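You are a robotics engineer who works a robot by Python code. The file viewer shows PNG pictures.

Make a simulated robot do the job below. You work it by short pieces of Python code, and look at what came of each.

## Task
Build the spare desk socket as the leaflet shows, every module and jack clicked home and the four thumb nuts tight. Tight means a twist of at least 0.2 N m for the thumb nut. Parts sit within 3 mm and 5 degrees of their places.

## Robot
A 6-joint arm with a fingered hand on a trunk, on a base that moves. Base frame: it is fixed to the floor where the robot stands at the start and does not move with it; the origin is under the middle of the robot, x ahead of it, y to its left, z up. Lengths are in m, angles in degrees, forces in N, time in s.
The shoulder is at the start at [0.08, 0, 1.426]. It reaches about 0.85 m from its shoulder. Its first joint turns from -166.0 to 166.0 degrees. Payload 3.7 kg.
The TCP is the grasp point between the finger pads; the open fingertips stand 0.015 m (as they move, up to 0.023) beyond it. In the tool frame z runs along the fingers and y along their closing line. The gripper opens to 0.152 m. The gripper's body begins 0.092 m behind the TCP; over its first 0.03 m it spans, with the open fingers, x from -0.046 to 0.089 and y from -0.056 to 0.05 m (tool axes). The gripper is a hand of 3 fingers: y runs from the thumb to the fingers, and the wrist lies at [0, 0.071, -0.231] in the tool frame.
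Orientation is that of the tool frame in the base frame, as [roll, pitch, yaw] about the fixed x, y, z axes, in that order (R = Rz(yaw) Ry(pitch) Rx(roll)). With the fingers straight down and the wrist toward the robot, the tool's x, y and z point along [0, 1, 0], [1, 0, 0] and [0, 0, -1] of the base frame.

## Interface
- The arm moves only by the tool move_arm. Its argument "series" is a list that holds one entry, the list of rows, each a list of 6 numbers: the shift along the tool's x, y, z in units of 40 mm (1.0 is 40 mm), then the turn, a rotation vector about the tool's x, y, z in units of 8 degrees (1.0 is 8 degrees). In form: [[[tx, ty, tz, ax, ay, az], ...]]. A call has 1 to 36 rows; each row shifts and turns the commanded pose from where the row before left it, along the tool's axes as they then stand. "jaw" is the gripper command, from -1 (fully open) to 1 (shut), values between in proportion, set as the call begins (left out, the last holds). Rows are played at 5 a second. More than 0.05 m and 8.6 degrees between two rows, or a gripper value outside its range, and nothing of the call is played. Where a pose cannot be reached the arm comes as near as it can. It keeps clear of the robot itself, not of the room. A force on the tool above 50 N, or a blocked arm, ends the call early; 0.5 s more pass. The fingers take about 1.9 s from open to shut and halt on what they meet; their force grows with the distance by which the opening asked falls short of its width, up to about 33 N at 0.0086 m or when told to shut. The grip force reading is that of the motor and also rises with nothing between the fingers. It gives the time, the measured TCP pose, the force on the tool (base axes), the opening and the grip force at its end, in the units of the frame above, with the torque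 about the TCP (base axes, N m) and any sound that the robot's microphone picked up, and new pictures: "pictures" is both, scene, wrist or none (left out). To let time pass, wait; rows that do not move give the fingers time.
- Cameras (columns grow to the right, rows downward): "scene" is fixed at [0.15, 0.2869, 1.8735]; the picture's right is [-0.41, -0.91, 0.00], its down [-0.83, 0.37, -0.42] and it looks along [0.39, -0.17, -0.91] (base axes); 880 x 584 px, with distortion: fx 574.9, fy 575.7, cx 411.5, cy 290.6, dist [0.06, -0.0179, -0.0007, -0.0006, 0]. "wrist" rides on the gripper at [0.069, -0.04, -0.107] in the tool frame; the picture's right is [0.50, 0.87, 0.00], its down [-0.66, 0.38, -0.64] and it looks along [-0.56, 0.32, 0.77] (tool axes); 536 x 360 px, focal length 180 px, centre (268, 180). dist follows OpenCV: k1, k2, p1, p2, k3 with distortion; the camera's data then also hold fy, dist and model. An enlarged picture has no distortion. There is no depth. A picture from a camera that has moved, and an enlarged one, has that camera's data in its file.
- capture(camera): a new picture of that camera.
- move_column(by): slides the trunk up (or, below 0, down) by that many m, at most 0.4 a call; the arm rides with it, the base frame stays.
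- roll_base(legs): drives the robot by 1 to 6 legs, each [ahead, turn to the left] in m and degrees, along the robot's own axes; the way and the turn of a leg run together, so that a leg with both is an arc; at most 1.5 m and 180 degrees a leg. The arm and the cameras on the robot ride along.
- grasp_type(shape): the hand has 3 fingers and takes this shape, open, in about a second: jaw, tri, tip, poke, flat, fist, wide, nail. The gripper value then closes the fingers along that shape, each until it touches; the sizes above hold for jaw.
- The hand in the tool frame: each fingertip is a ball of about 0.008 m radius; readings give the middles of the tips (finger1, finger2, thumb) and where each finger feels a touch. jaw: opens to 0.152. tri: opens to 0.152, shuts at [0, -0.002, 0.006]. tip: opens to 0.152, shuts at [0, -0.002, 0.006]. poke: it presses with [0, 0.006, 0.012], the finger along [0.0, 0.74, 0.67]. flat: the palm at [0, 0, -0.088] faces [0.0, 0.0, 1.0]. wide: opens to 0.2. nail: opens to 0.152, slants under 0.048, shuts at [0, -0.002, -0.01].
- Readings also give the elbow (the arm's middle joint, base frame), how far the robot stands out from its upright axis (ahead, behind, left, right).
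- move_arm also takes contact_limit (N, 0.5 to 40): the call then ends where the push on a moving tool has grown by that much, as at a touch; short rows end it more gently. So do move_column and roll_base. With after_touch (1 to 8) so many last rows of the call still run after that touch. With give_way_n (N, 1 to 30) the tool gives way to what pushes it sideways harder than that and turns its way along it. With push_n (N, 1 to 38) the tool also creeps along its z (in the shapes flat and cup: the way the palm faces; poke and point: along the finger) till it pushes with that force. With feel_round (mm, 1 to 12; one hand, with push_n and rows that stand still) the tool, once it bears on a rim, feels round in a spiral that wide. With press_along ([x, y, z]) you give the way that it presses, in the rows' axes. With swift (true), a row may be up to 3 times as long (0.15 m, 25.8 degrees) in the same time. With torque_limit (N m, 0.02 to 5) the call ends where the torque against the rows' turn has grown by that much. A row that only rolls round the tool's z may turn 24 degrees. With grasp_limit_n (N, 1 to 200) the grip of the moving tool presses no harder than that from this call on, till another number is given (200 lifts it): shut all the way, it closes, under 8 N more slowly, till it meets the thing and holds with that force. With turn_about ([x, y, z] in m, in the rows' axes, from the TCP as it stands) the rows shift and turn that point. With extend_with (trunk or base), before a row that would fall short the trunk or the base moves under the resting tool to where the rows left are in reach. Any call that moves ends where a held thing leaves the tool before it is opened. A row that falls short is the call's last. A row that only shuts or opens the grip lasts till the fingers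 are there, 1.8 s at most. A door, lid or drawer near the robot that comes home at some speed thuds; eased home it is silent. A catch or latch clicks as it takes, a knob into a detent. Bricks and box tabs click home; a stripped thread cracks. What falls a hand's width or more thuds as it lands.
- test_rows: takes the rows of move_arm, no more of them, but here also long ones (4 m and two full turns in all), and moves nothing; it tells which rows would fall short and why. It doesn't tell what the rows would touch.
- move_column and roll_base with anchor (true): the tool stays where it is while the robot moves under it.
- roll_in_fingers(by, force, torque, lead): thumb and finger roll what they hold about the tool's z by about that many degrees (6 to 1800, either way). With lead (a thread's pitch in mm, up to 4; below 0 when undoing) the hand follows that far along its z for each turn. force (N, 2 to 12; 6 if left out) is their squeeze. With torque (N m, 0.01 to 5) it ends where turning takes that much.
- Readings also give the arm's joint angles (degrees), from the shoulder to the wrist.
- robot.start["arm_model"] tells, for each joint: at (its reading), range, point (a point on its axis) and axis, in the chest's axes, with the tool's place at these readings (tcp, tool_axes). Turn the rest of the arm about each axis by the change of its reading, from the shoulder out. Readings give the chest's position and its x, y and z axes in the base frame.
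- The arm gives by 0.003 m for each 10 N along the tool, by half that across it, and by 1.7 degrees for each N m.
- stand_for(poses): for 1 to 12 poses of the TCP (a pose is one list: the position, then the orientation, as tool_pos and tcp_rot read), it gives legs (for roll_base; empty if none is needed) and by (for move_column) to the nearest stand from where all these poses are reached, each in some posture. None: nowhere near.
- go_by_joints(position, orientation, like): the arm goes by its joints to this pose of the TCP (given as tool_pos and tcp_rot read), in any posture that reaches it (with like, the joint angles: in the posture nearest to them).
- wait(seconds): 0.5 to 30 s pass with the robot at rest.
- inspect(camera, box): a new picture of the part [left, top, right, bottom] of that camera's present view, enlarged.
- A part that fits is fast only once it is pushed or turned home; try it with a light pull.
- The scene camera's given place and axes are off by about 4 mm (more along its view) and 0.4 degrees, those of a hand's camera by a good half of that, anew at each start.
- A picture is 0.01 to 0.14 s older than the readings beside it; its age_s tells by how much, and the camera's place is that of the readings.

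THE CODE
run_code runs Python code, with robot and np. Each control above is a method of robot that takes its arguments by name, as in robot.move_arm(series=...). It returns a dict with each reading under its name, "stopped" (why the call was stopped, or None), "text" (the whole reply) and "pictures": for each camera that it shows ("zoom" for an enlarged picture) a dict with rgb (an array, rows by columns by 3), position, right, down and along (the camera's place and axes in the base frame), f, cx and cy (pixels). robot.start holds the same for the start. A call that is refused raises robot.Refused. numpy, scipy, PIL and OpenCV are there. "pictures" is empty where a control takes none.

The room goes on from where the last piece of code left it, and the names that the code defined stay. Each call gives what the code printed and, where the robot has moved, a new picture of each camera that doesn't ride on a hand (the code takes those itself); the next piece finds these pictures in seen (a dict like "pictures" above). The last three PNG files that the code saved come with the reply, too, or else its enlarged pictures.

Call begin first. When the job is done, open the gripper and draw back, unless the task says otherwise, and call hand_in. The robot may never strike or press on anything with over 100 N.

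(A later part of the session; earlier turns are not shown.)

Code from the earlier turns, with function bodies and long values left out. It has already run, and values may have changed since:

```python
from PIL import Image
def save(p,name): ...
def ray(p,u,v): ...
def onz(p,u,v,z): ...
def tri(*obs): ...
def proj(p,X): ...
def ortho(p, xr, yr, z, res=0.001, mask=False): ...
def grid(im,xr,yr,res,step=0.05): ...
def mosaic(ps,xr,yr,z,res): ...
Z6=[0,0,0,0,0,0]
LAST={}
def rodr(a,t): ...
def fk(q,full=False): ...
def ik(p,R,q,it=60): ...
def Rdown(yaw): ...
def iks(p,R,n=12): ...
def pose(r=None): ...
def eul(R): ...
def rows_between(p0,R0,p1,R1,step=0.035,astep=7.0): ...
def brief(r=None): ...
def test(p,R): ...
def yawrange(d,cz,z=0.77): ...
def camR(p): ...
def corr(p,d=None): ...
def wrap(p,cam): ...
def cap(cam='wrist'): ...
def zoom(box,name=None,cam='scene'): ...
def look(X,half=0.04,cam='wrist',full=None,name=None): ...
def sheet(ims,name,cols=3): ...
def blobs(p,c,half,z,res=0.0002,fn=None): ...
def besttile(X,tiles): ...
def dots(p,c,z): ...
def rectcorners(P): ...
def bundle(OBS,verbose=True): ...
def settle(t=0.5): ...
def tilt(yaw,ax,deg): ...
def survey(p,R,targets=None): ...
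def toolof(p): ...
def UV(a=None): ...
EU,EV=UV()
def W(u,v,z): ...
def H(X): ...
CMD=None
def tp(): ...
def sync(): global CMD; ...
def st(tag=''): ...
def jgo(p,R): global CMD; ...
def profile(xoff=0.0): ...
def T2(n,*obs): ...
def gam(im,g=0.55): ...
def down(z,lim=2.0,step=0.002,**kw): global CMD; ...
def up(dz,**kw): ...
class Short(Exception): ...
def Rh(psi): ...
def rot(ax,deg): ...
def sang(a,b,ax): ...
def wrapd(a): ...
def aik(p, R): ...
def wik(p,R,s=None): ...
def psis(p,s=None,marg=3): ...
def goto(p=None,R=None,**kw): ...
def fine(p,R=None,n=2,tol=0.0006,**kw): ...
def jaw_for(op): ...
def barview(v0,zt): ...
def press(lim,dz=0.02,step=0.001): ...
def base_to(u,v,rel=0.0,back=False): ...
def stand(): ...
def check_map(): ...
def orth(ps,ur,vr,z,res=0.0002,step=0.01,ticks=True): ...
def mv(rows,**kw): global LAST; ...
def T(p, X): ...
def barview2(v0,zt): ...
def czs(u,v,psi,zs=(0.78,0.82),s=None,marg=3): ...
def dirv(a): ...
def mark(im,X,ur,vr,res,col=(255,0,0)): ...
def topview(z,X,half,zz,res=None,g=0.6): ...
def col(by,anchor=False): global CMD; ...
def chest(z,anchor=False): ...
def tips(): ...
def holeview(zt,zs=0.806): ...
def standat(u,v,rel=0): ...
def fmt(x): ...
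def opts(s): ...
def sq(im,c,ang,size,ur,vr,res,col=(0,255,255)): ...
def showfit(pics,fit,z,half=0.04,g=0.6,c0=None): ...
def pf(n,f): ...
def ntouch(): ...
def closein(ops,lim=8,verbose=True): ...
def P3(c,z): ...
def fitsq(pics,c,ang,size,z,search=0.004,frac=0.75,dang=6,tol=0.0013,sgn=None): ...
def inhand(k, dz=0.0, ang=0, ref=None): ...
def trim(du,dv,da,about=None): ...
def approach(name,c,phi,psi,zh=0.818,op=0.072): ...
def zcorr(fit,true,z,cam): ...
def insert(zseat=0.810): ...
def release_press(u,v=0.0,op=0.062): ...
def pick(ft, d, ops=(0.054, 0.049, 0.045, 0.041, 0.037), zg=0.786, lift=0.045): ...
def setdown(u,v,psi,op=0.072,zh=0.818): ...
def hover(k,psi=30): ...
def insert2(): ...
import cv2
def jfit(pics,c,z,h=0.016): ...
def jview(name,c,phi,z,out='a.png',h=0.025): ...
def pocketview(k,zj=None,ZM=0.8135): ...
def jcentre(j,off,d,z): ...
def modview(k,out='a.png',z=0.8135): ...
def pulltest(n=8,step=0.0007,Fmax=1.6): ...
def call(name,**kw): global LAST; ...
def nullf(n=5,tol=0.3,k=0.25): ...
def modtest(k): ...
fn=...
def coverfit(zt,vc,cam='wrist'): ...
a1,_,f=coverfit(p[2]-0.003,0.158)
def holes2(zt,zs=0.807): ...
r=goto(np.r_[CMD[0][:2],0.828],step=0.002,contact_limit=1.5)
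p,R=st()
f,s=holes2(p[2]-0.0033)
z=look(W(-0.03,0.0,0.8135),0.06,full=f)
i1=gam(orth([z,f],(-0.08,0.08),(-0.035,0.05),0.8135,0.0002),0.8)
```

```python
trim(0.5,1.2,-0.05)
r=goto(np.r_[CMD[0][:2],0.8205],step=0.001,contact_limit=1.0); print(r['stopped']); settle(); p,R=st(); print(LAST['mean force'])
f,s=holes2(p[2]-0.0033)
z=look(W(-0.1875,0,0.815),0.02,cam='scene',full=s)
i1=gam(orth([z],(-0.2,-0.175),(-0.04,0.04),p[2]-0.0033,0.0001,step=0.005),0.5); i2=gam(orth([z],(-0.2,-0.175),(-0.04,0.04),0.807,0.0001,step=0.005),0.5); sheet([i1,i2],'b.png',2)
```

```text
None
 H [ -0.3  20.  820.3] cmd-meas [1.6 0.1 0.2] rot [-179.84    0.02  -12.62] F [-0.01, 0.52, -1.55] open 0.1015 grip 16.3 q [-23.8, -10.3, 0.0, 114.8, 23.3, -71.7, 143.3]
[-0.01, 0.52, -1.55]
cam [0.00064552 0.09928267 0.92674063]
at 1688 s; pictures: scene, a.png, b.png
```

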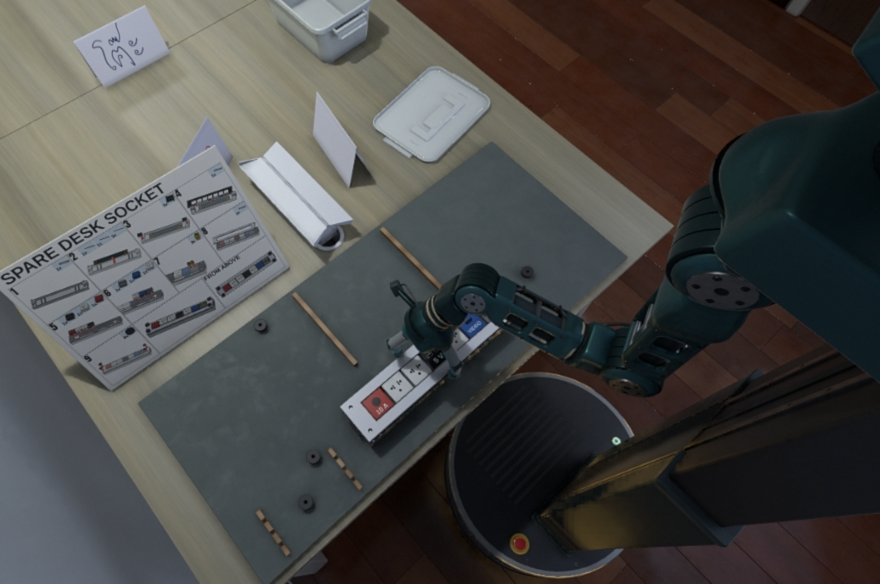

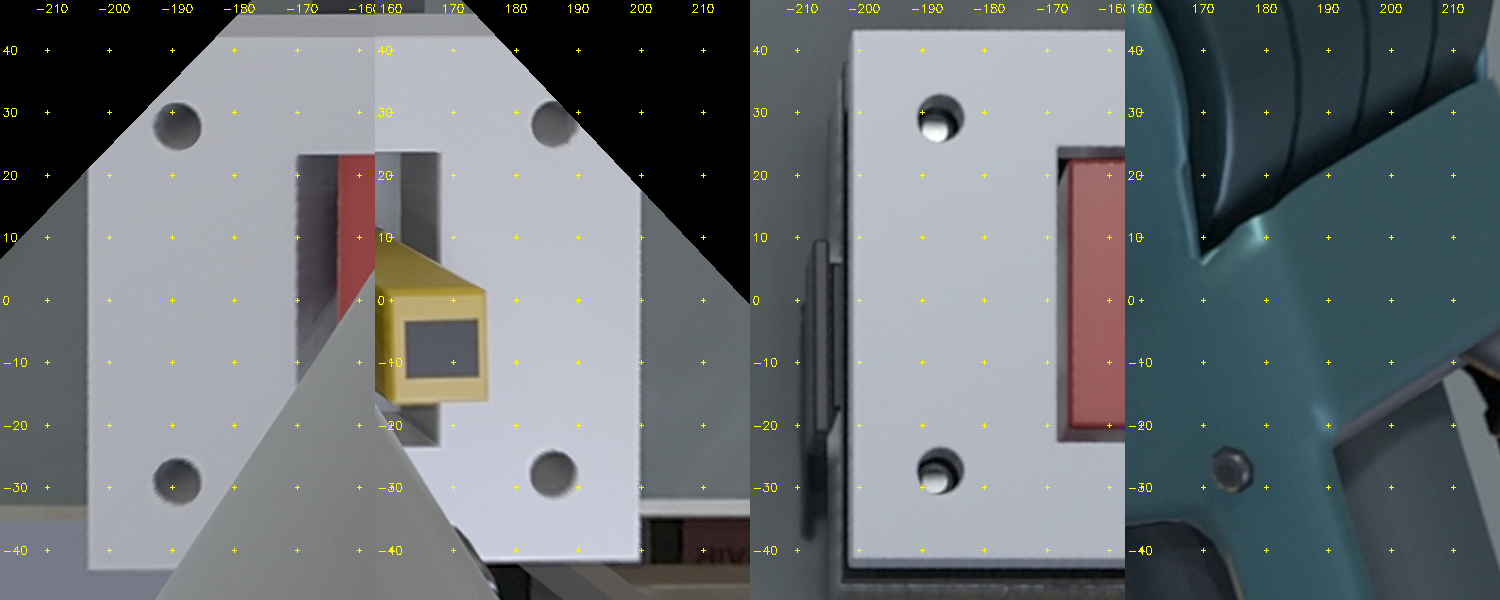

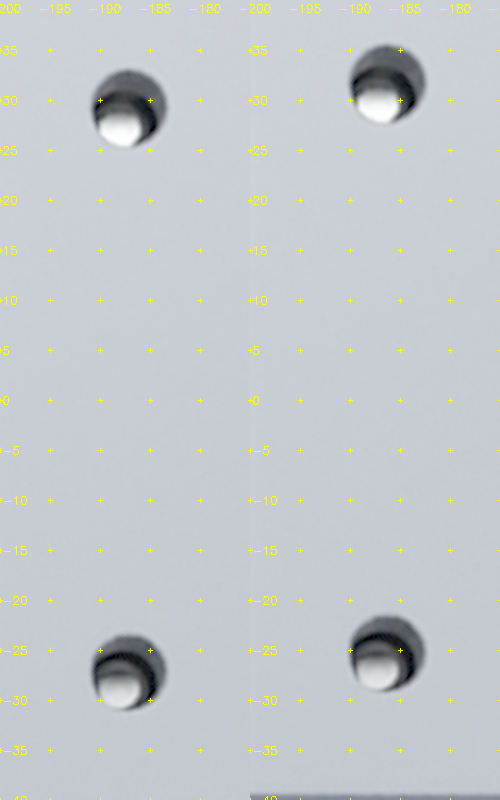

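```python
r=down(0.803,1.5,0.0007); settle(); p,R=st(); tips(); print(LAST['mean force'],LAST['ft_torque'])
f,s=holes2(0.803)
```

```text
stop: stopped in row 24: the force on the tool changed by as much as was asked; the commanded pose now lies on the row's line, as far along as the tool got
 H [  0.2  20.2 805.5] cmd-meas [-0. -0.  0.] rot [-179.98   -0.11  -12.51] F [-0.41, 0.04, -1.85] open 0.1013 grip 15.8 q [-23.7, -10.6, 0.0, 111.9, 23.8, -68.8, 141.8]
  r [55.5 66.9 55. ] z [7.1 5.7 6. ] touch [1, 1, 1] open 0.1013 grip 15.8
[-0.41, 0.04, -1.85] [0.0, -0.02, 0.04]
cam [0.0006787  0.09937975 0.91194218]
at 1694 s; pictures: scene, a.png, b.png
```

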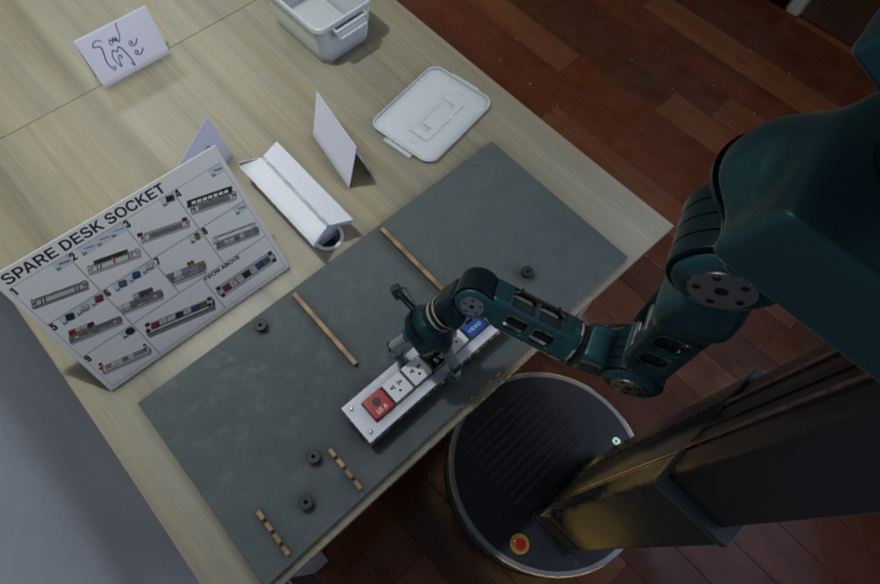

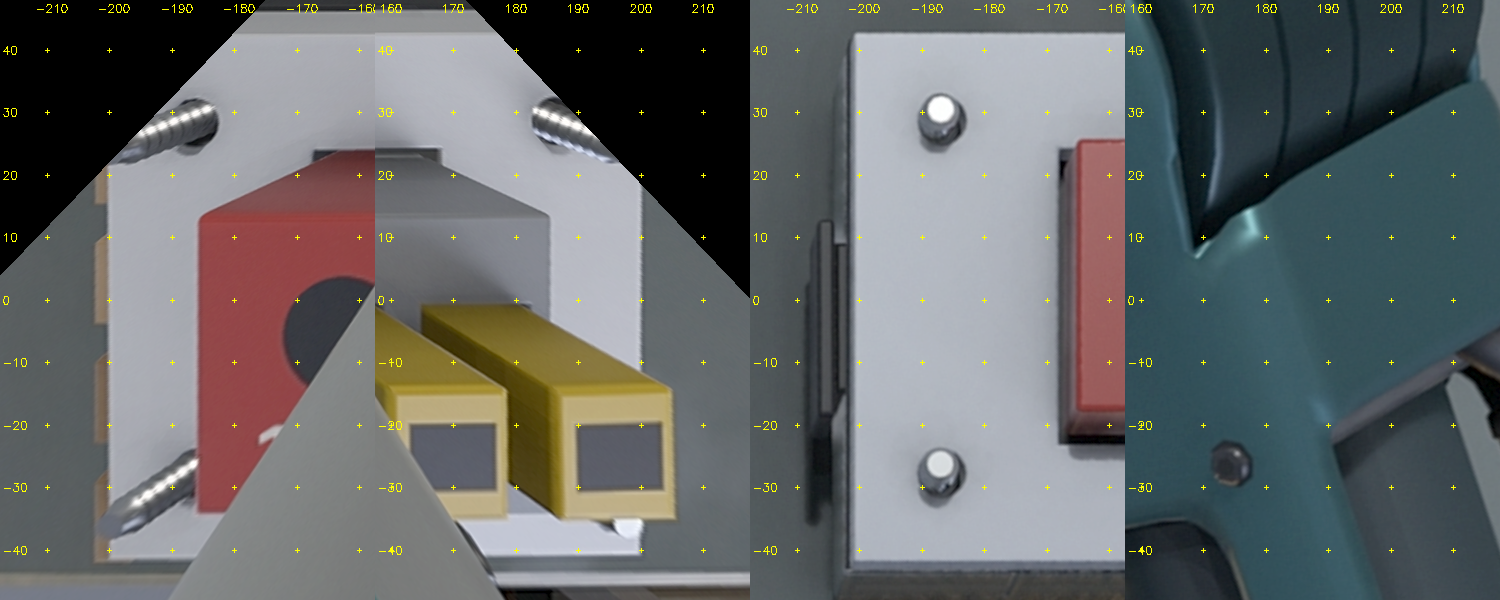

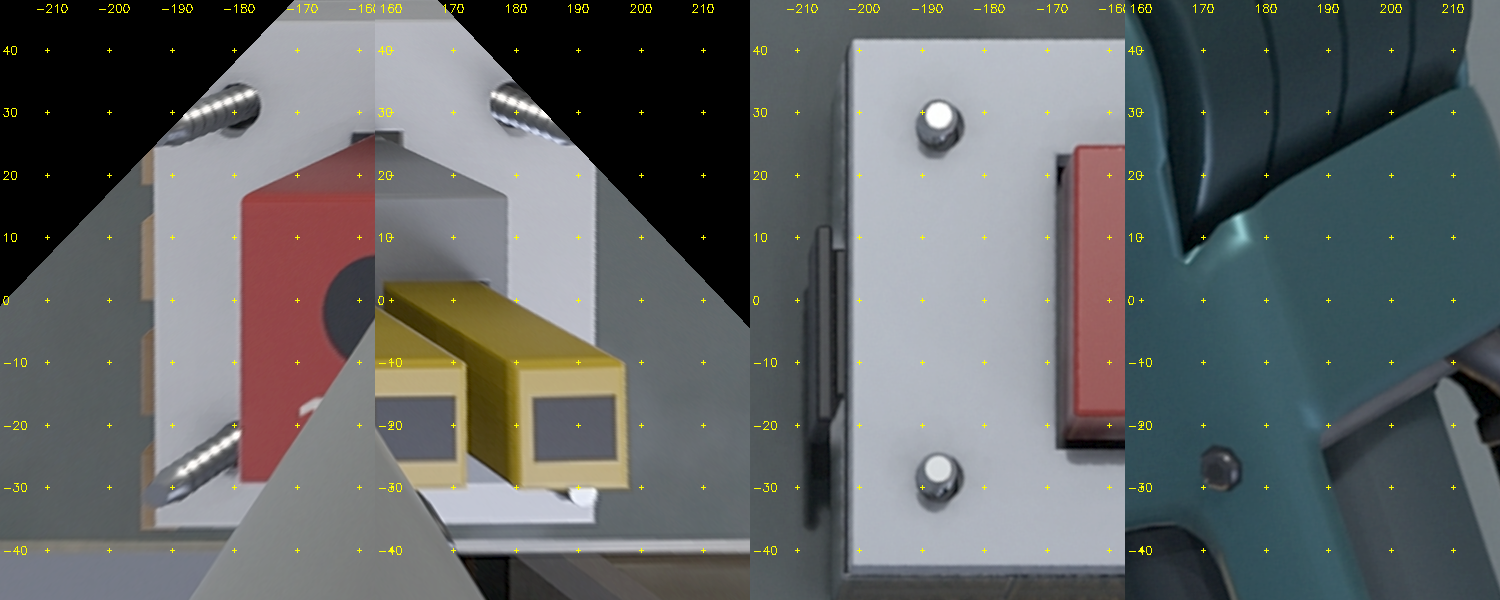

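```python
r=down(0.801,3.5,0.0005); settle(); p,R=st(); print(LAST['mean force'],LAST['ft_torque'])
mv([Z6]*3,jaw=1,grasp_limit_n=2); mv([Z6]*4,jaw=jaw_for(0.135)); tips()
up(0.05,step=0.008); 
goto(W(0.1,0.15,0.90),Rh(60),step=0.02,jaw=jaw_for(0.05)); settle(); st()
ims=[]
for u in (-0.18,0,0.18):
    z_=look(W(u,-0.005,0.80),0.045,cam='scene'); ims.append(cv2.resize(gam(z_['rgb'],0.8),None,fx=0.65,fy=0.65))
sheet(ims,'a.png',3)
ims=[]
for c in [(-0.215,0.293),(-0.293,0.013),(-0.350,-0.040),(0.283,0.012)]:
    z_=look(W(c[0],c[1],0.772),0.03,cam='scene'); ims.append(gam(orth([z_],(c[0]-0.02,c[0]+0.02),(c[1]-0.02,c[1]+0.02),0.772,0.0001,step=0.005),0.6))
sheet(ims,'b.png',4)
```

```text
stop: stopped in row 3: the force on the tool changed by as much as was asked; the commanded pose now lies on the row's line, as far along as the tool got
 H [  0.2  20.4 805.2] cmd-meas [ 0. -0.  0.] rot [179.99  -0.04 -12.52] F [-0.21, 0.04, -0.67] open 0.101 grip 15.9 q [-23.7, -10.5, 0.0, 111.7, 23.9, -68.8, 141.8]
[-0.21, 0.04, -0.67] [-0.01, 0.04, 0.01]
  r [75.  75.8 75.9] z [6.2 5.9 6.1] touch [0, 0, 0] open 0.1327 grip 0.2
 H [100.5 150.9 901.1] cmd-meas [-0.5 -0.9 -1.1] rot [-179.96   -0.    -12.5 ] F [0.13, -0.01, -0.05] open 0.0512 grip 0.0 q [0.9, 11.0, 0.0, 108.5, 34.2, -95.8, 130.3]
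at 1704 s; pictures: scene, a.png, b.png
```

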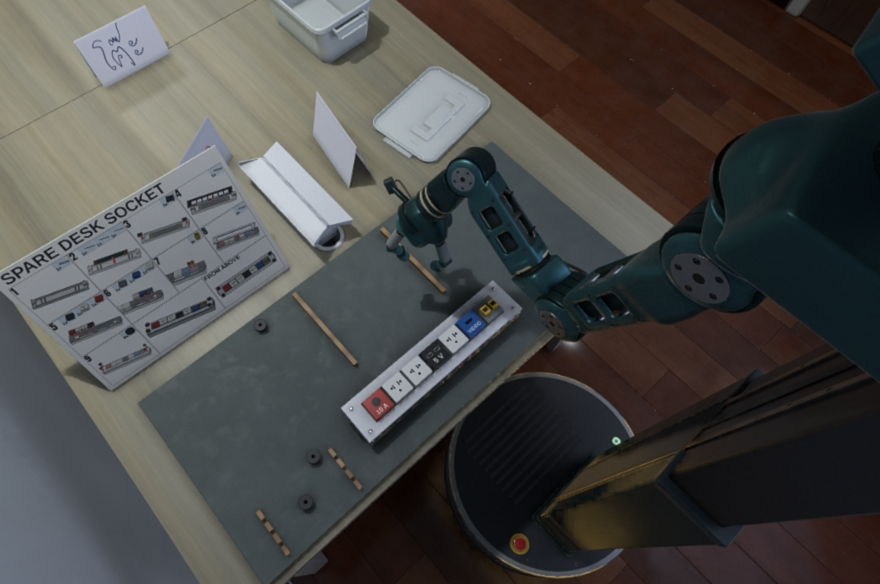

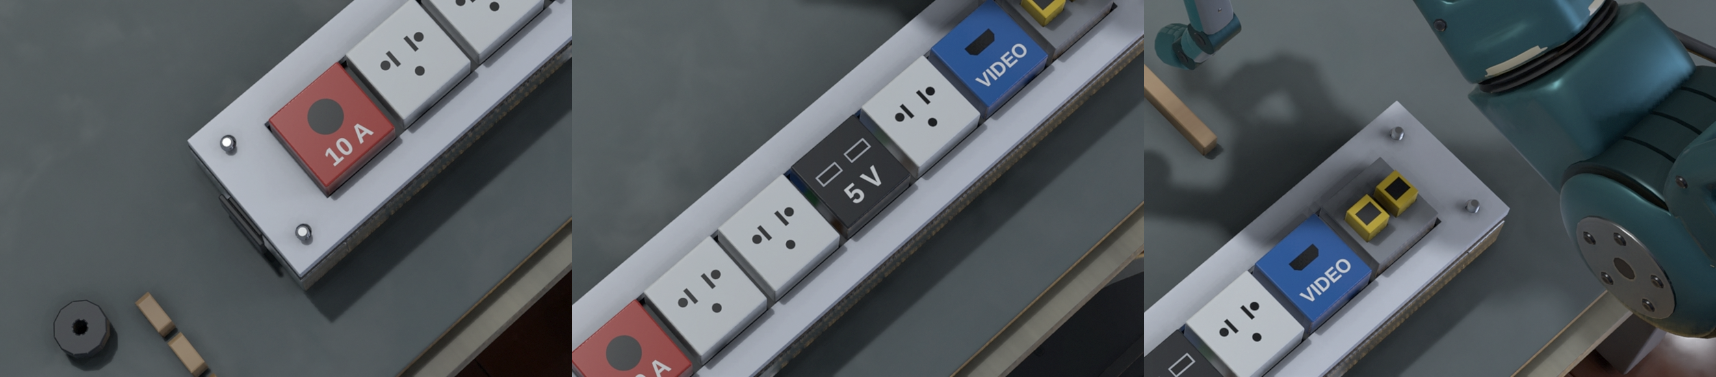

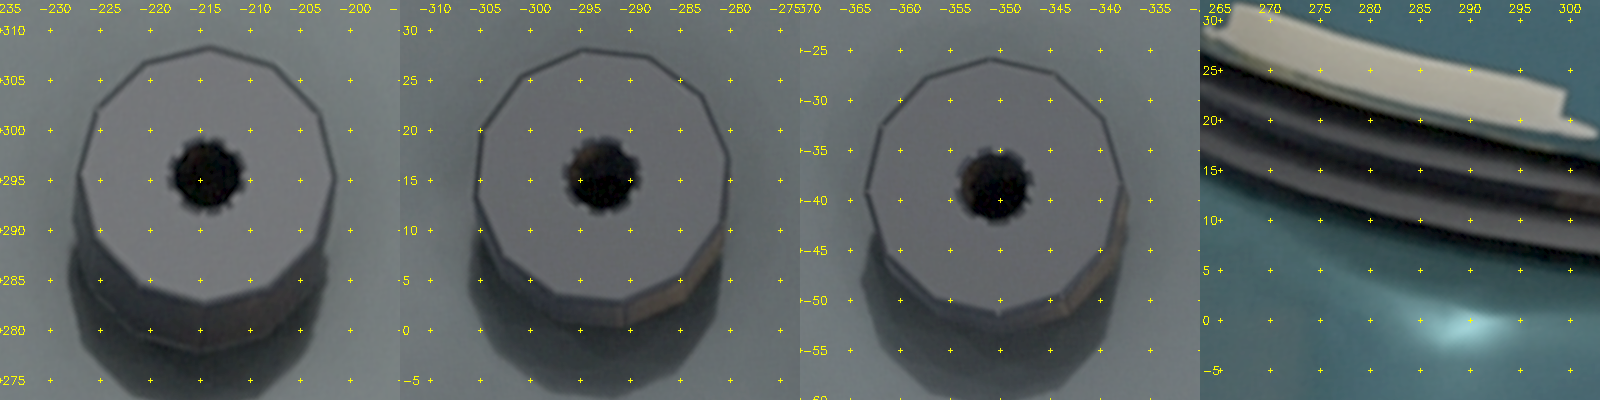

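```python
pt,Rt_=toolof(fn)
d1=Rt_@np.array([0.866,0.5,0]);zz_=Rt_[:,2]
for px in [(657/2,292/2),(790/2,320/2)]:
    o,d=ray(fn,*px); n=np.cross(d1,zz_); t=((pt-o)@n+0.008*np.sign((o-pt)@n))/(d@n); X=o+t*d
    print(px,'r',round((X-pt)@d1,4),'z',round((X-pt)@zz_,4))
for (u,v) in [(0.283,0.012),(0.1875,0.0283),(0.1875,-0.0283),(-0.1875,0.0283),(-0.1875,-0.0283),(-0.2143,0.2955),(-0.2928,0.0155),(-0.3505,-0.0386)]:
    for cz in (1.3,1.4,1.47):
        print(u,v,cz,psis(W(u,v,0.80),stand()[:3]+(cz,)))
```

```text
(328.5, 146.0) r 0.0439 z -0.0161
(395.0, 160.0) r 0.064 z -0.0452
0.283 0.012 1.3 [[-108, -36], [-18, 54]]
0.283 0.012 1.4 [[-138, -34], [-20, 84]]
0.283 0.012 1.47 [[-180, -34], [-22, 142], [164, 178]]
0.1875 0.0283 1.3 [[-86, -16], [2, 74]]
0.1875 0.0283 1.4 [[-116, -14], [0, 102]]
0.1875 0.0283 1.47 [[-164, -12], [0, 152]]
0.1875 -0.0283 1.3 [[-84, -16], [0, 68]]
0.1875 -0.0283 1.4 [[-114, -14], [-2, 98]]
0.1875 -0.0283 1.47 [[-152, -14], [-4, 136]]
-0.1875 0.0283 1.3 [[-48, 42], [64, 154]]
-0.1875 0.0283 1.4 [[-180, -176], [-78, 46], [62, 178]]
-0.1875 0.0283 1.47 [[-20, 48], [60, 126]]
-0.1875 -0.0283 1.3 [[-36, 50], [70, 154]]
-0.1875 -0.0283 1.4 [[-180, 52], [68, 178]]
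-0.1875 -0.0283 1.47 [[-40, 54], [66, 158]]
-0.2143 0.2955 1.3 []
-0.2143 0.2955 1.4 []
-0.2143 0.2955 1.47 []
-0.2928 0.0155 1.3 [[-50, 52], [70, 172]]
-0.2928 0.0155 1.4 [[2, 54], [68, 120]]
-0.2928 0.0155 1.47 []
-0.3505 -0.0386 1.3 [[-16, 60], [78, 154]]
-0.3505 -0.0386 1.4 [[44, 64], [76, 96]]
-0.3505 -0.0386 1.47 []
at 1704 s; pictures: none, as the robot has not moved
```

```python
def nfit(pics,c,z,search=0.005,R0=0.0126,rs=0.0012):
    res=0.0001;h=R0+search+0.004;ur=(c[0]-h,c[0]+h);vr=(c[1]-h,c[1]+h)
    im=np.sqrt(orth(pics,ur,vr,z,res,ticks=False).astype(np.float32)); im=cv2.GaussianBlur(im,(0,0),1.5).mean(2)
    gx=cv2.Sobel(im,cv2.CV_32F,1,0);gy=-cv2.Sobel(im,cv2.CV_32F,0,1)
    A=np.radians(np.arange(0,360,4.));N=np.c_[np.cos(A),np.sin(A)]
    offs=np.arange(-search,search,res*1.5);best=None
    DU,DV=np.meshgrid(offs,offs);C=np.c_[DU.ravel(),DV.ravel()]+np.array(c[:2])
    def sc(r):
        P=C[:,None,:]+r*N[None];X=((P[...,0]-ur[0])/res).astype(np.float32);Y=((vr[1]-P[...,1])/res).astype(np.float32)
        return cv2.remap(gx,X,Y,cv2.INTER_LINEAR)*N[:,0]+cv2.remap(gy,X,Y,cv2.INTER_LINEAR)*N[:,1]
    for r in np.arange(R0-rs,R0+rs,0.0001):
        g=np.sqrt(np.abs(sc(r))).mean(1)+0.7*np.sqrt(np.clip(sc(r*0.262),0,None)).mean(1)
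        i=g.argmax()
        if best is None or g[i]>best[0]: best=(g[i],C[i],r)
    return best[1],best[2]
def nview(name,c,z,out='a.png',h=0.025,search=0.005,g=0.55):
    f=cap(); zz=look(P3(c,z),0.024,full=f)
    cc,r=nfit([zz,f],c,z,search)
    print(name,(cc*1e3).round(2),'R',round(r*1e3,2),'tcp',(H(tp()[0])*1e3).round(1),'cam',(H(f['position'])*1e3).round(1))
    ur=(c[0]-h,c[0]+h);vr=(c[1]-h,c[1]+h);res=h/280
    im=np.ascontiguousarray(gam(orth([zz,f],ur,vr,z,res,step=0.005),g))
    for a in range(0,360,15):
        for rr in (r,r*0.262):
            P=cc+rr*np.array([np.cos(np.radians(a)),np.sin(np.radians(a))]);cv2.circle(im,(int((P[0]-ur[0])/res),int((vr[1]-P[1])/res)),1,(255,0,255),1)
    if out: sheet([im,f],out,2)
    return cc,r,im,f
chest(1.41,True); settle(); sync()
goto(W(0.283,0.0135,0.88),Rh(65),step=0.02,jaw=jaw_for(0.042))
goto(W(0.283,0.0135,0.795),step=0.008,contact_limit=2); settle(); st()
cc,r,im,f=nview('N4',(0.283,0.012),0.7705)
```

```text
chest [0.1987, -0.1527, 1.4091]
 H [283.8  13.8 794.7] cmd-meas [-0.8 -0.3  0.3] rot [-179.99   -0.16   -7.74] F [-0.13, 0.2, 0.12] open 0.0439 grip 0.1 q [42.0, -2.0, 0.0, 90.4, 38.8, -99.1, 76.0]
N4 [285.05  14.2 ] R 13.1 tcp [283.8  13.8 794.7] cam [277.6  92.7 901.2]
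at 1714 s; pictures: scene, a.png
```

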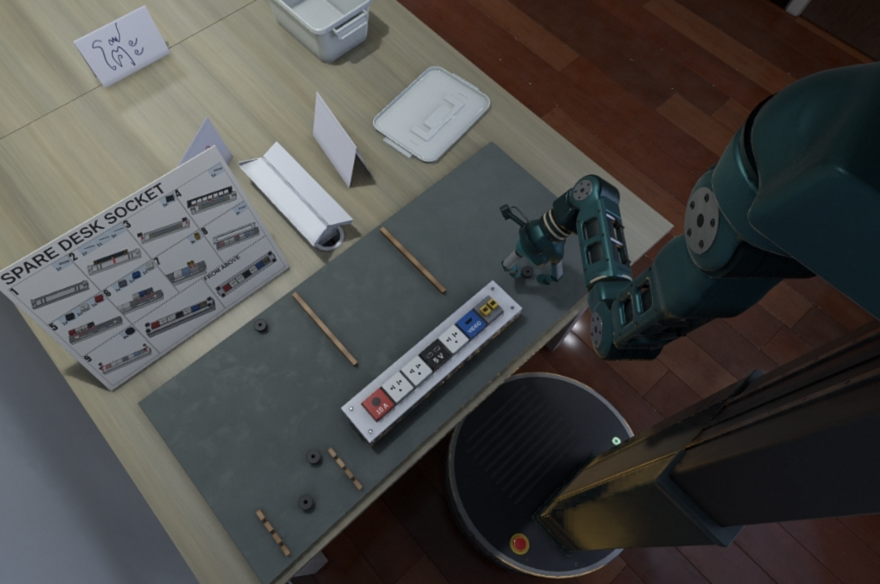

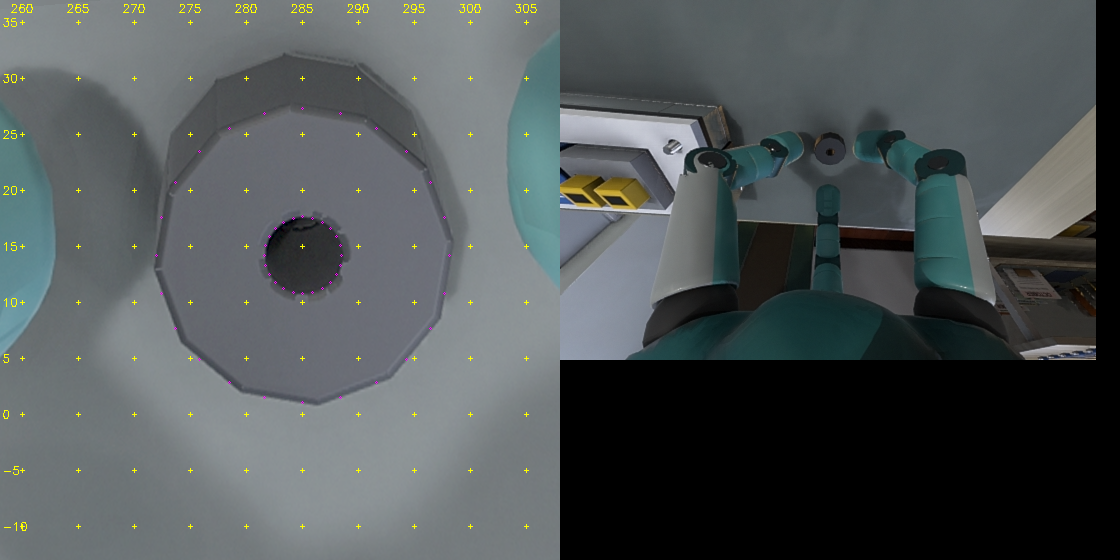

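```python
def recentre(cc,z=None,**kw):
    p,R=tp(); dd=P3(cc,0)-np.r_[p[:2],0]; goto(CMD[0]+dd)
    if z is not None:
        r=goto(np.r_[CMD[0][:2],z],step=0.003,contact_limit=1.5); assert not r['stopped']
    settle()
recentre(cc,0.781)
mv([Z6]*3,jaw=jaw_for(0.036))
r=down(0.770,1.0,0.0006); settle(); st(); tips(); print(LAST['touch'],LAST['mean force'])
cc,r_,im,f=nview('N4',cc,0.7705,'b.png')
closein((0.031,0.027,0.023,0.019),lim=6); print(LAST['touch'],LAST['mean force'])
up(0.008,step=0.002); settle(2); p,R=st(); tips(); print(LAST['touch'],LAST['mean force'])
cc,r_,im,f=nview('N4',H(p)[:2],p[2]-0.005)
```

```text
stop: stopped in row 10: the force on the tool changed by as much as was asked; the commanded pose now lies on the row's line, as far along as the tool got
 H [284.8  12.2 775.7] cmd-meas [ 0.   0.1 -0. ] rot [179.94  -0.16  -7.65] F [-0.02, -0.05, 1.03] open 0.0351 grip 0.1 q [42.2, -1.2, 0.0, 85.3, 38.3, -95.9, 73.2]
  r [26.5 26.9 26.3] z [5.9 5.4 7.1] touch [0, 1, 0] open 0.0351 grip 0.1
[None, [-0.0227, 0.0119, 0.0166], None] [-0.02, -0.05, 1.03]
N4 [284.7  12.2] R 13.2 tcp [284.8  12.2 775.7] cam [278.4  91.1 882.2]
0.031  r [23.  23.8 22.9] z [5.8 6.  5.9] touch [0, 0, 0] open 0.0316 grip 0.1
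0.027  r [19.3 17.5 19.7] z [5.7 4.8 5.8] touch [1, 1, 1] open 0.0262 grip 1.9
  r [18.8 17.5 19.9] z [5.5 5.3 5. ] touch [1, 1, 1] open 0.026 grip 6.2
[[0.0109, 0.0053, 0.0047], [-0.0097, 0.007, 0.0051], [0.0029, -0.0139, 0.0054]] [-0.55, 0.13, 0.02]
 H [285.1  13.3 783.5] cmd-meas [-0.3 -1.1  0.2] rot [-179.89   -0.26   -7.61] F [-0.19, 0.0, 0.05] open 0.0248 grip 6.4 q [42.3, -1.4, 0.0, 87.4, 38.5, -97.4, 74.3]
  r [18.8 17.5 20. ] z [5.5 5.3 6.6] touch [1, 1, 1] open 0.0248 grip 6.4
[[0.0111, 0.0062, 0.0051], [-0.0089, 0.0069, 0.0055], [0.0025, -0.0139, 0.0059]] [-0.19, 0.0, 0.05]
N4 [284.78  12.09] R 13.4 tcp [285.1  13.3 783.5] cam [278.9  92.  890.2]
at 1728 s; pictures: scene, b.png, a.png
```

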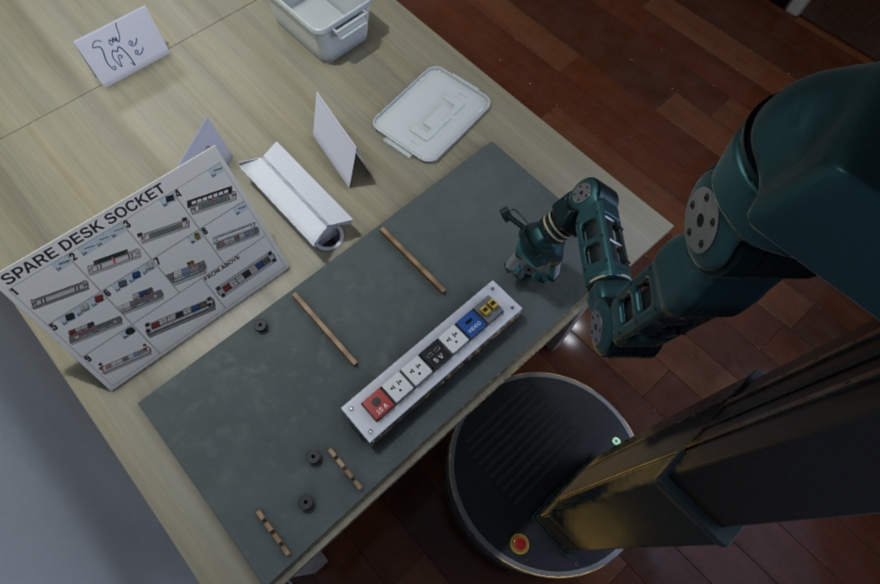

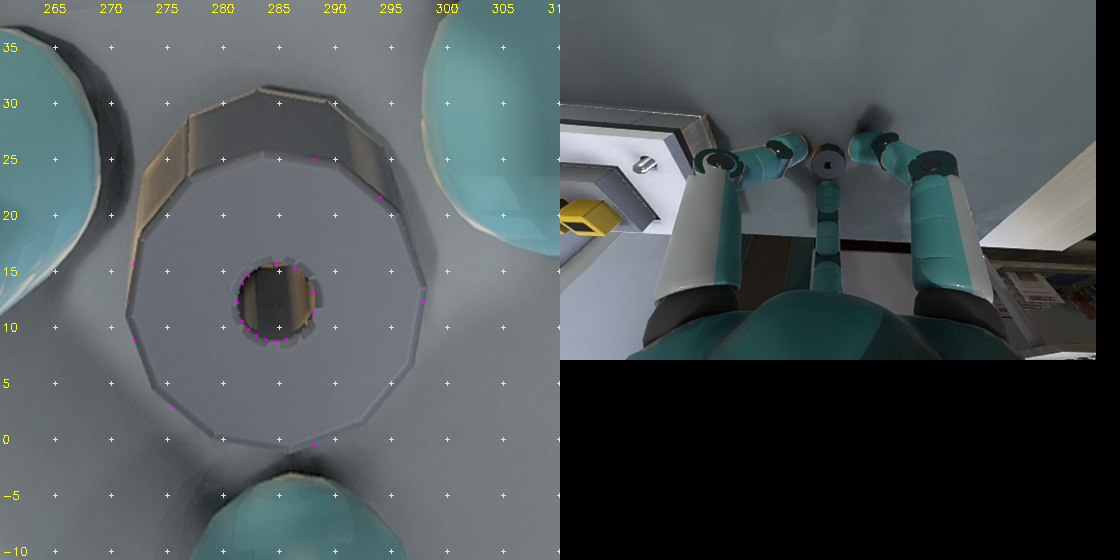

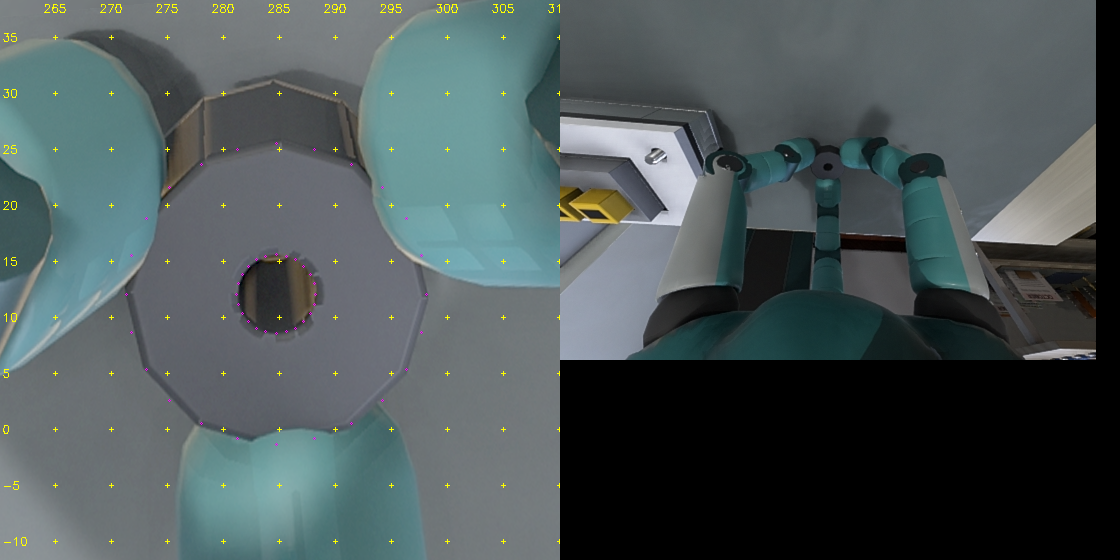

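```python
ZS=0.8095
def sview(c,out='a.png',dz=0.0036):
    settle(); p,R=tp(); f=cap()
    zn=look(p-[0,0,dz],0.024,full=f); cc,r=nfit([zn,f],H(p)[:2],p[2]-dz,0.003,0.013,0.0006)
    zs=look(P3(c,ZS),0.02,full=f)
    h=0.012;ur=(cc[0]-h,cc[0]+h);vr=(cc[1]-h,cc[1]+h);res=h/250
    im=np.ascontiguousarray(gam(orth([zs,f],ur,vr,ZS,res,ticks=False),0.8))
    for k in range(-11,12):
        x=int(250+k*0.001/res); cv2.line(im,(x,247),(x,253),(255,0,255),1); cv2.line(im,(247,x),(253,x),(255,0,255),1)
    cv2.circle(im,(250,250),int(0.00275/res),(0,255,0),1)
    print('nut',(cc*1e3).round(2),'R',round(r*1e3,2),'rel tcp',((cc-H(p)[:2])*1e3).round(2),'z',round(p[2]*1e3,1),'cmd z',round(CMD[0][2]*1e3,1))
    if out: sheet([im,f],out,2)
    return im,f,cc
goto(np.r_[CMD[0][:2],0.86],step=0.01)
goto(W(0.1875,0.0295,0.86),Rh(90),step=0.012,astep=4); tips()
i1,f1,c1=sview((0.1875,0.0283),None)
goto(None,Rh(20),astep=5)
i2,f2,c2=sview((0.1875,0.0283),None); sheet([i1,i2,f2['rgb']],'a.png',3)
```

```text
r [18.8 17.5 19.9] z [5.5 5.3 5.2] touch [1, 1, 1] open 0.0249 grip 5.9
nut [186.9   30.72] R 13.1 rel tcp [-0.15 -0.6 ] z 859.2 cmd z 860.0
nut [185.8   30.97] R 13.0 rel tcp [-0.45  0.  ] z 859.4 cmd z 860.0
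at 1737 s; pictures: scene, a.png
```

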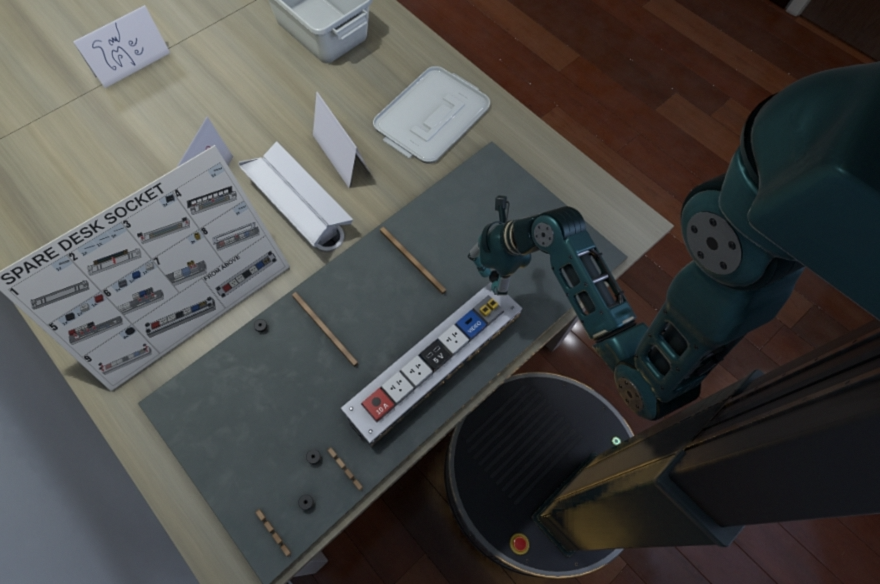

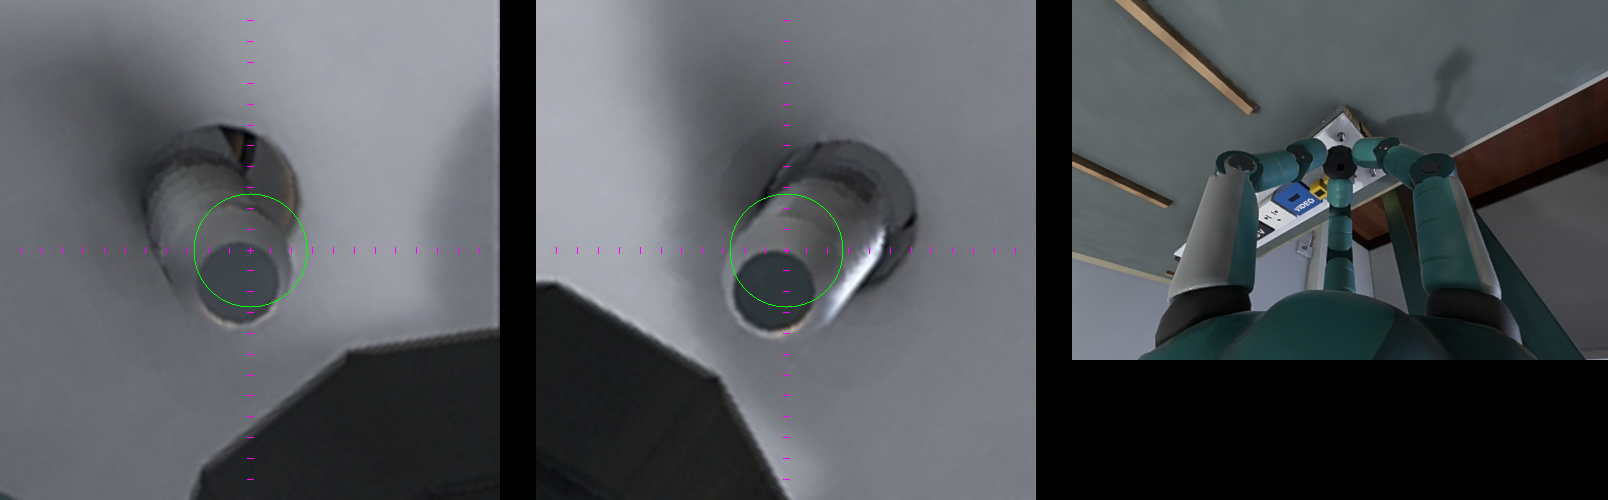

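```python
goto(None,Rh(78),astep=5)
trim(-0.7,-1.75,0)
i1,f1,c1=sview((0.1875,0.0283),'b.png')
goto(np.r_[CMD[0][:2],0.829],step=0.004,contact_limit=1.5)
r=down(0.816,1.5,0.0005); settle(); p,R=st(); tips(); print(LAST['mean force'])
cc,r_,im,f=nview('N',H(p)[:2],p[2]-0.0036)
```

```text
nut [185.85  28.43] R 13.1 rel tcp [-0.6  -0.45] z 858.7 cmd z 860.0
stop: stopped in row 12: the force on the tool changed by as much as was asked; the commanded pose now lies on the row's line, as far along as the tool got
 H [186.3  27.7 824.3] cmd-meas [0.  0.1 0.2] rot [-179.98    0.08    5.45] F [0.36, 0.15, 0.62] open 0.0251 grip 6.4 q [22.1, -6.1, 0.0, 101.1, 40.2, -100.2, 85.7]
  r [18.7 17.5 19.6] z [5.  5.3 5.9] touch [1, 1, 1] open 0.0251 grip 6.4
[0.36, 0.15, 0.62]
N [185.54  27.24] R 12.8 tcp [186.3  27.7 824.3] cam [162.4 103.6 930.5]
at 1747 s; pictures: scene, b.png, a.png
```

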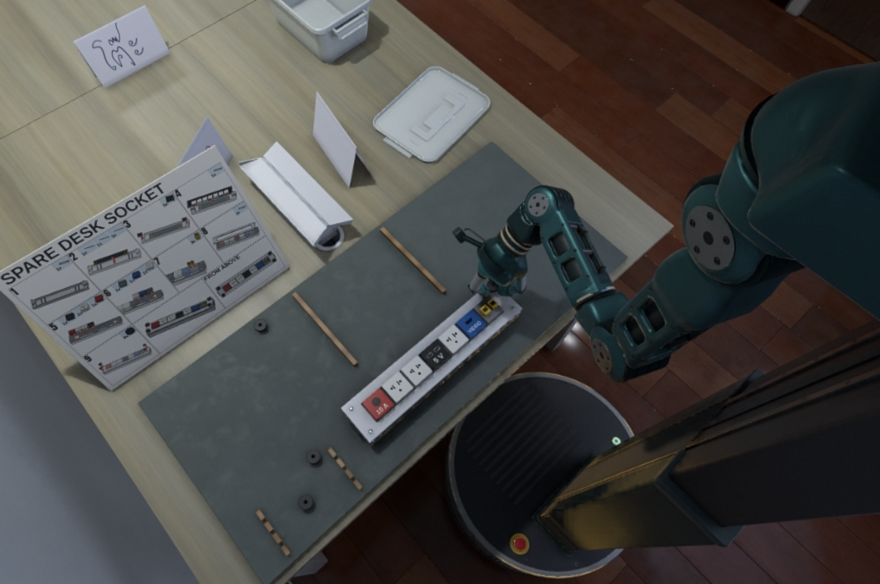

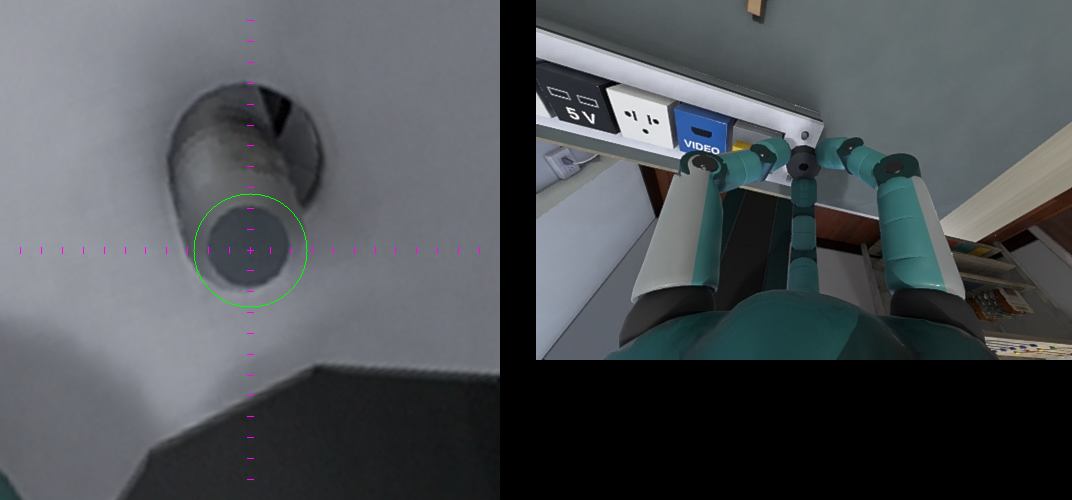

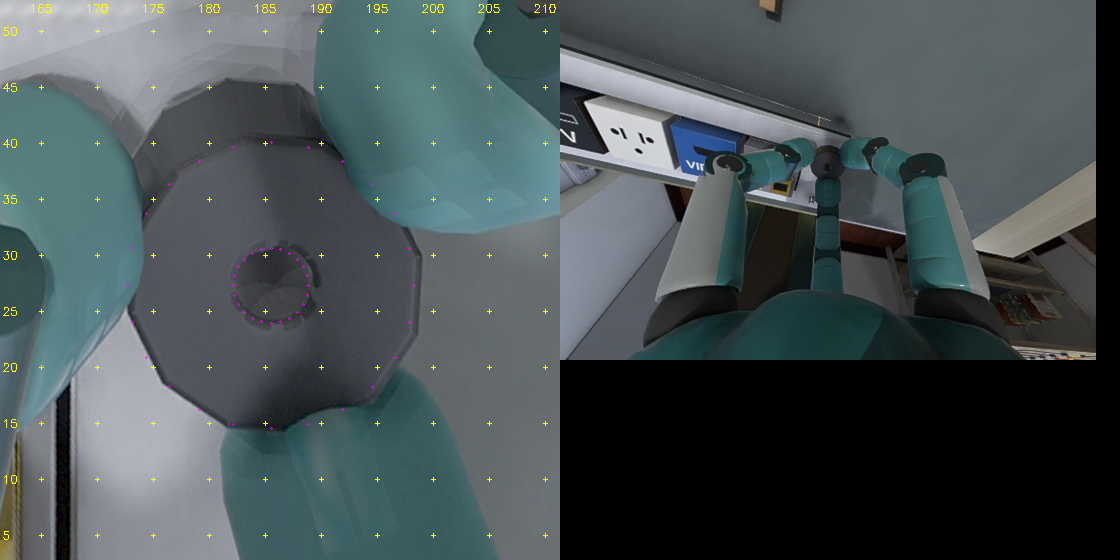

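```python
def Fuv():
    F=np.array(LAST['mean force']); return np.round([F@EU,F@EV,F[2]],2)
goto(CMD[0]-[0,0,0.0004],tail=4); print(Fuv())
for d in (EU,-EU,EV,-EV):
    goto(CMD[0]+d*0.0012,tail=4); a=Fuv(); goto(CMD[0]-d*0.0012,tail=4); print((d@EU).round(),(d@EV).round(),a,Fuv())
st()
z_=look(W(0.1875,0.0283,0.81),0.02,cam='scene'); Image.fromarray(gam(z_['rgb'],0.6)).save('a.png')
```

```text
[-0.04  0.    0.32]
1.0 0.0 [-0.08  0.05  0.29] [0.15 0.05 0.41]
-1.0 -0.0 [-0.14  0.09  0.47] [-0.02 -0.2  -0.14]
0.0 1.0 [ 0.32 -0.06  0.18] [ 0.17 -0.04  0.6 ]
-0.0 -1.0 [ 0.08 -0.06  0.24] [ 0.1  -0.94  0.29]
 H [187.3  28.9 823.5] cmd-meas [-0.9 -1.   0.6] rot [-179.94    0.04    5.6 ] F [-0.87, -0.38, 0.29] open 0.025 grip 5.9 q [22.2, -5.9, 0.0, 100.9, 40.1, -100.3, 85.6]
at 1761 s; pictures: scene, a.png
```

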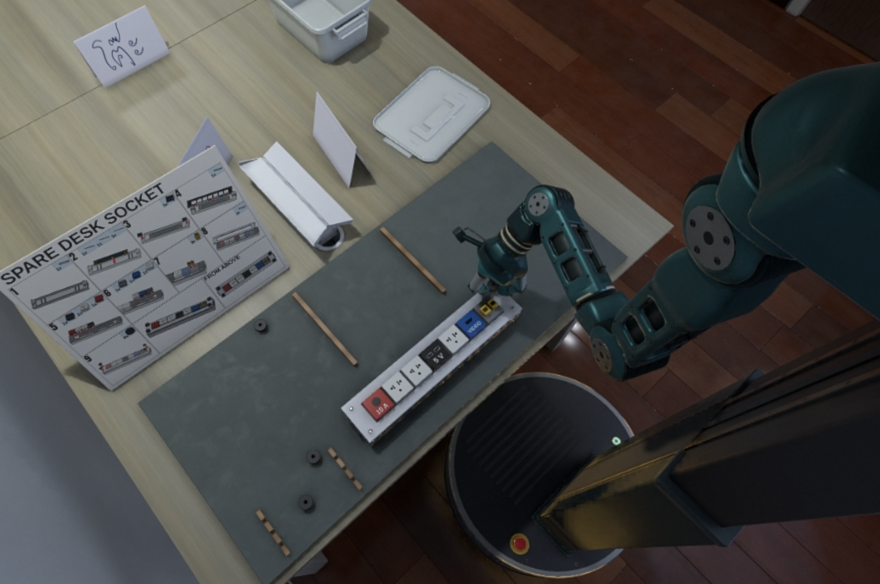

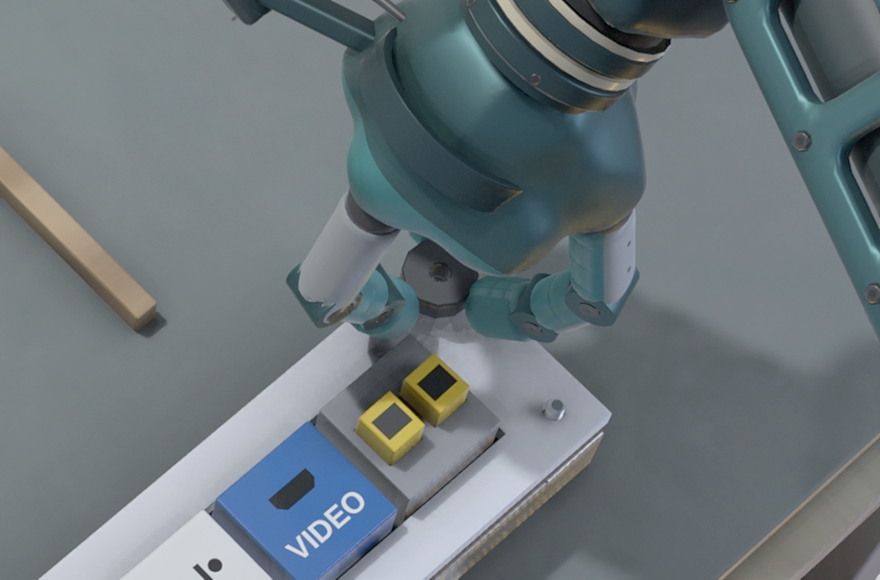

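```python
for i in range(3):
    mv([Z6]*6,push_n=2.5); p,R=tp(); print((H(p)*1e3).round(1),Fuv(),LAST['ft_torque']); tips()
sync(); st()
cc,r_,im,f=nview('N',H(p)[:2],p[2]-0.0036)
z_=look(W(0.1875,0.0283,0.81),0.02,cam='scene'); Image.fromarray(gam(z_['rgb'],0.6)).save('b.png')
```

```text
[187.   29.4 823.2] [ 0.21 -0.96  2.01] [-0.03, -0.02, -0.01]
  r [18.3 17.5 20.9] z [5.2 5.3 5.4] touch [1, 1, 1] open 0.025 grip 6.1
[187.1  29.3 822.9] [ 0.06 -0.84  2.39] [-0.01, 0.01, 0.01]
  r [18.3 17.5 20.9] z [5.2 5.3 5.4] touch [1, 1, 1] open 0.0251 grip 6.2
[186.8  28.4 822.3] [ 0.28 -0.62  2.48] [0.04, 0.04, 0.01]
  r [18.3 17.5 20.9] z [5.2 5.3 5.4] touch [1, 1, 1] open 0.0256 grip 5.9
 H [186.8  28.4 822.3] cmd-meas [0. 0. 0.] rot [-179.88    0.05    5.51] F [-0.51, -0.45, 2.48] open 0.0256 grip 5.9 q [22.3, -6.0, 0.0, 100.7, 40.1, -100.1, 85.4]
N [186.48  27.45] R 13.2 tcp [186.8  28.4 822.3] cam [163.  104.1 928.6]
at 1766 s; pictures: scene, a.png, b.png
```

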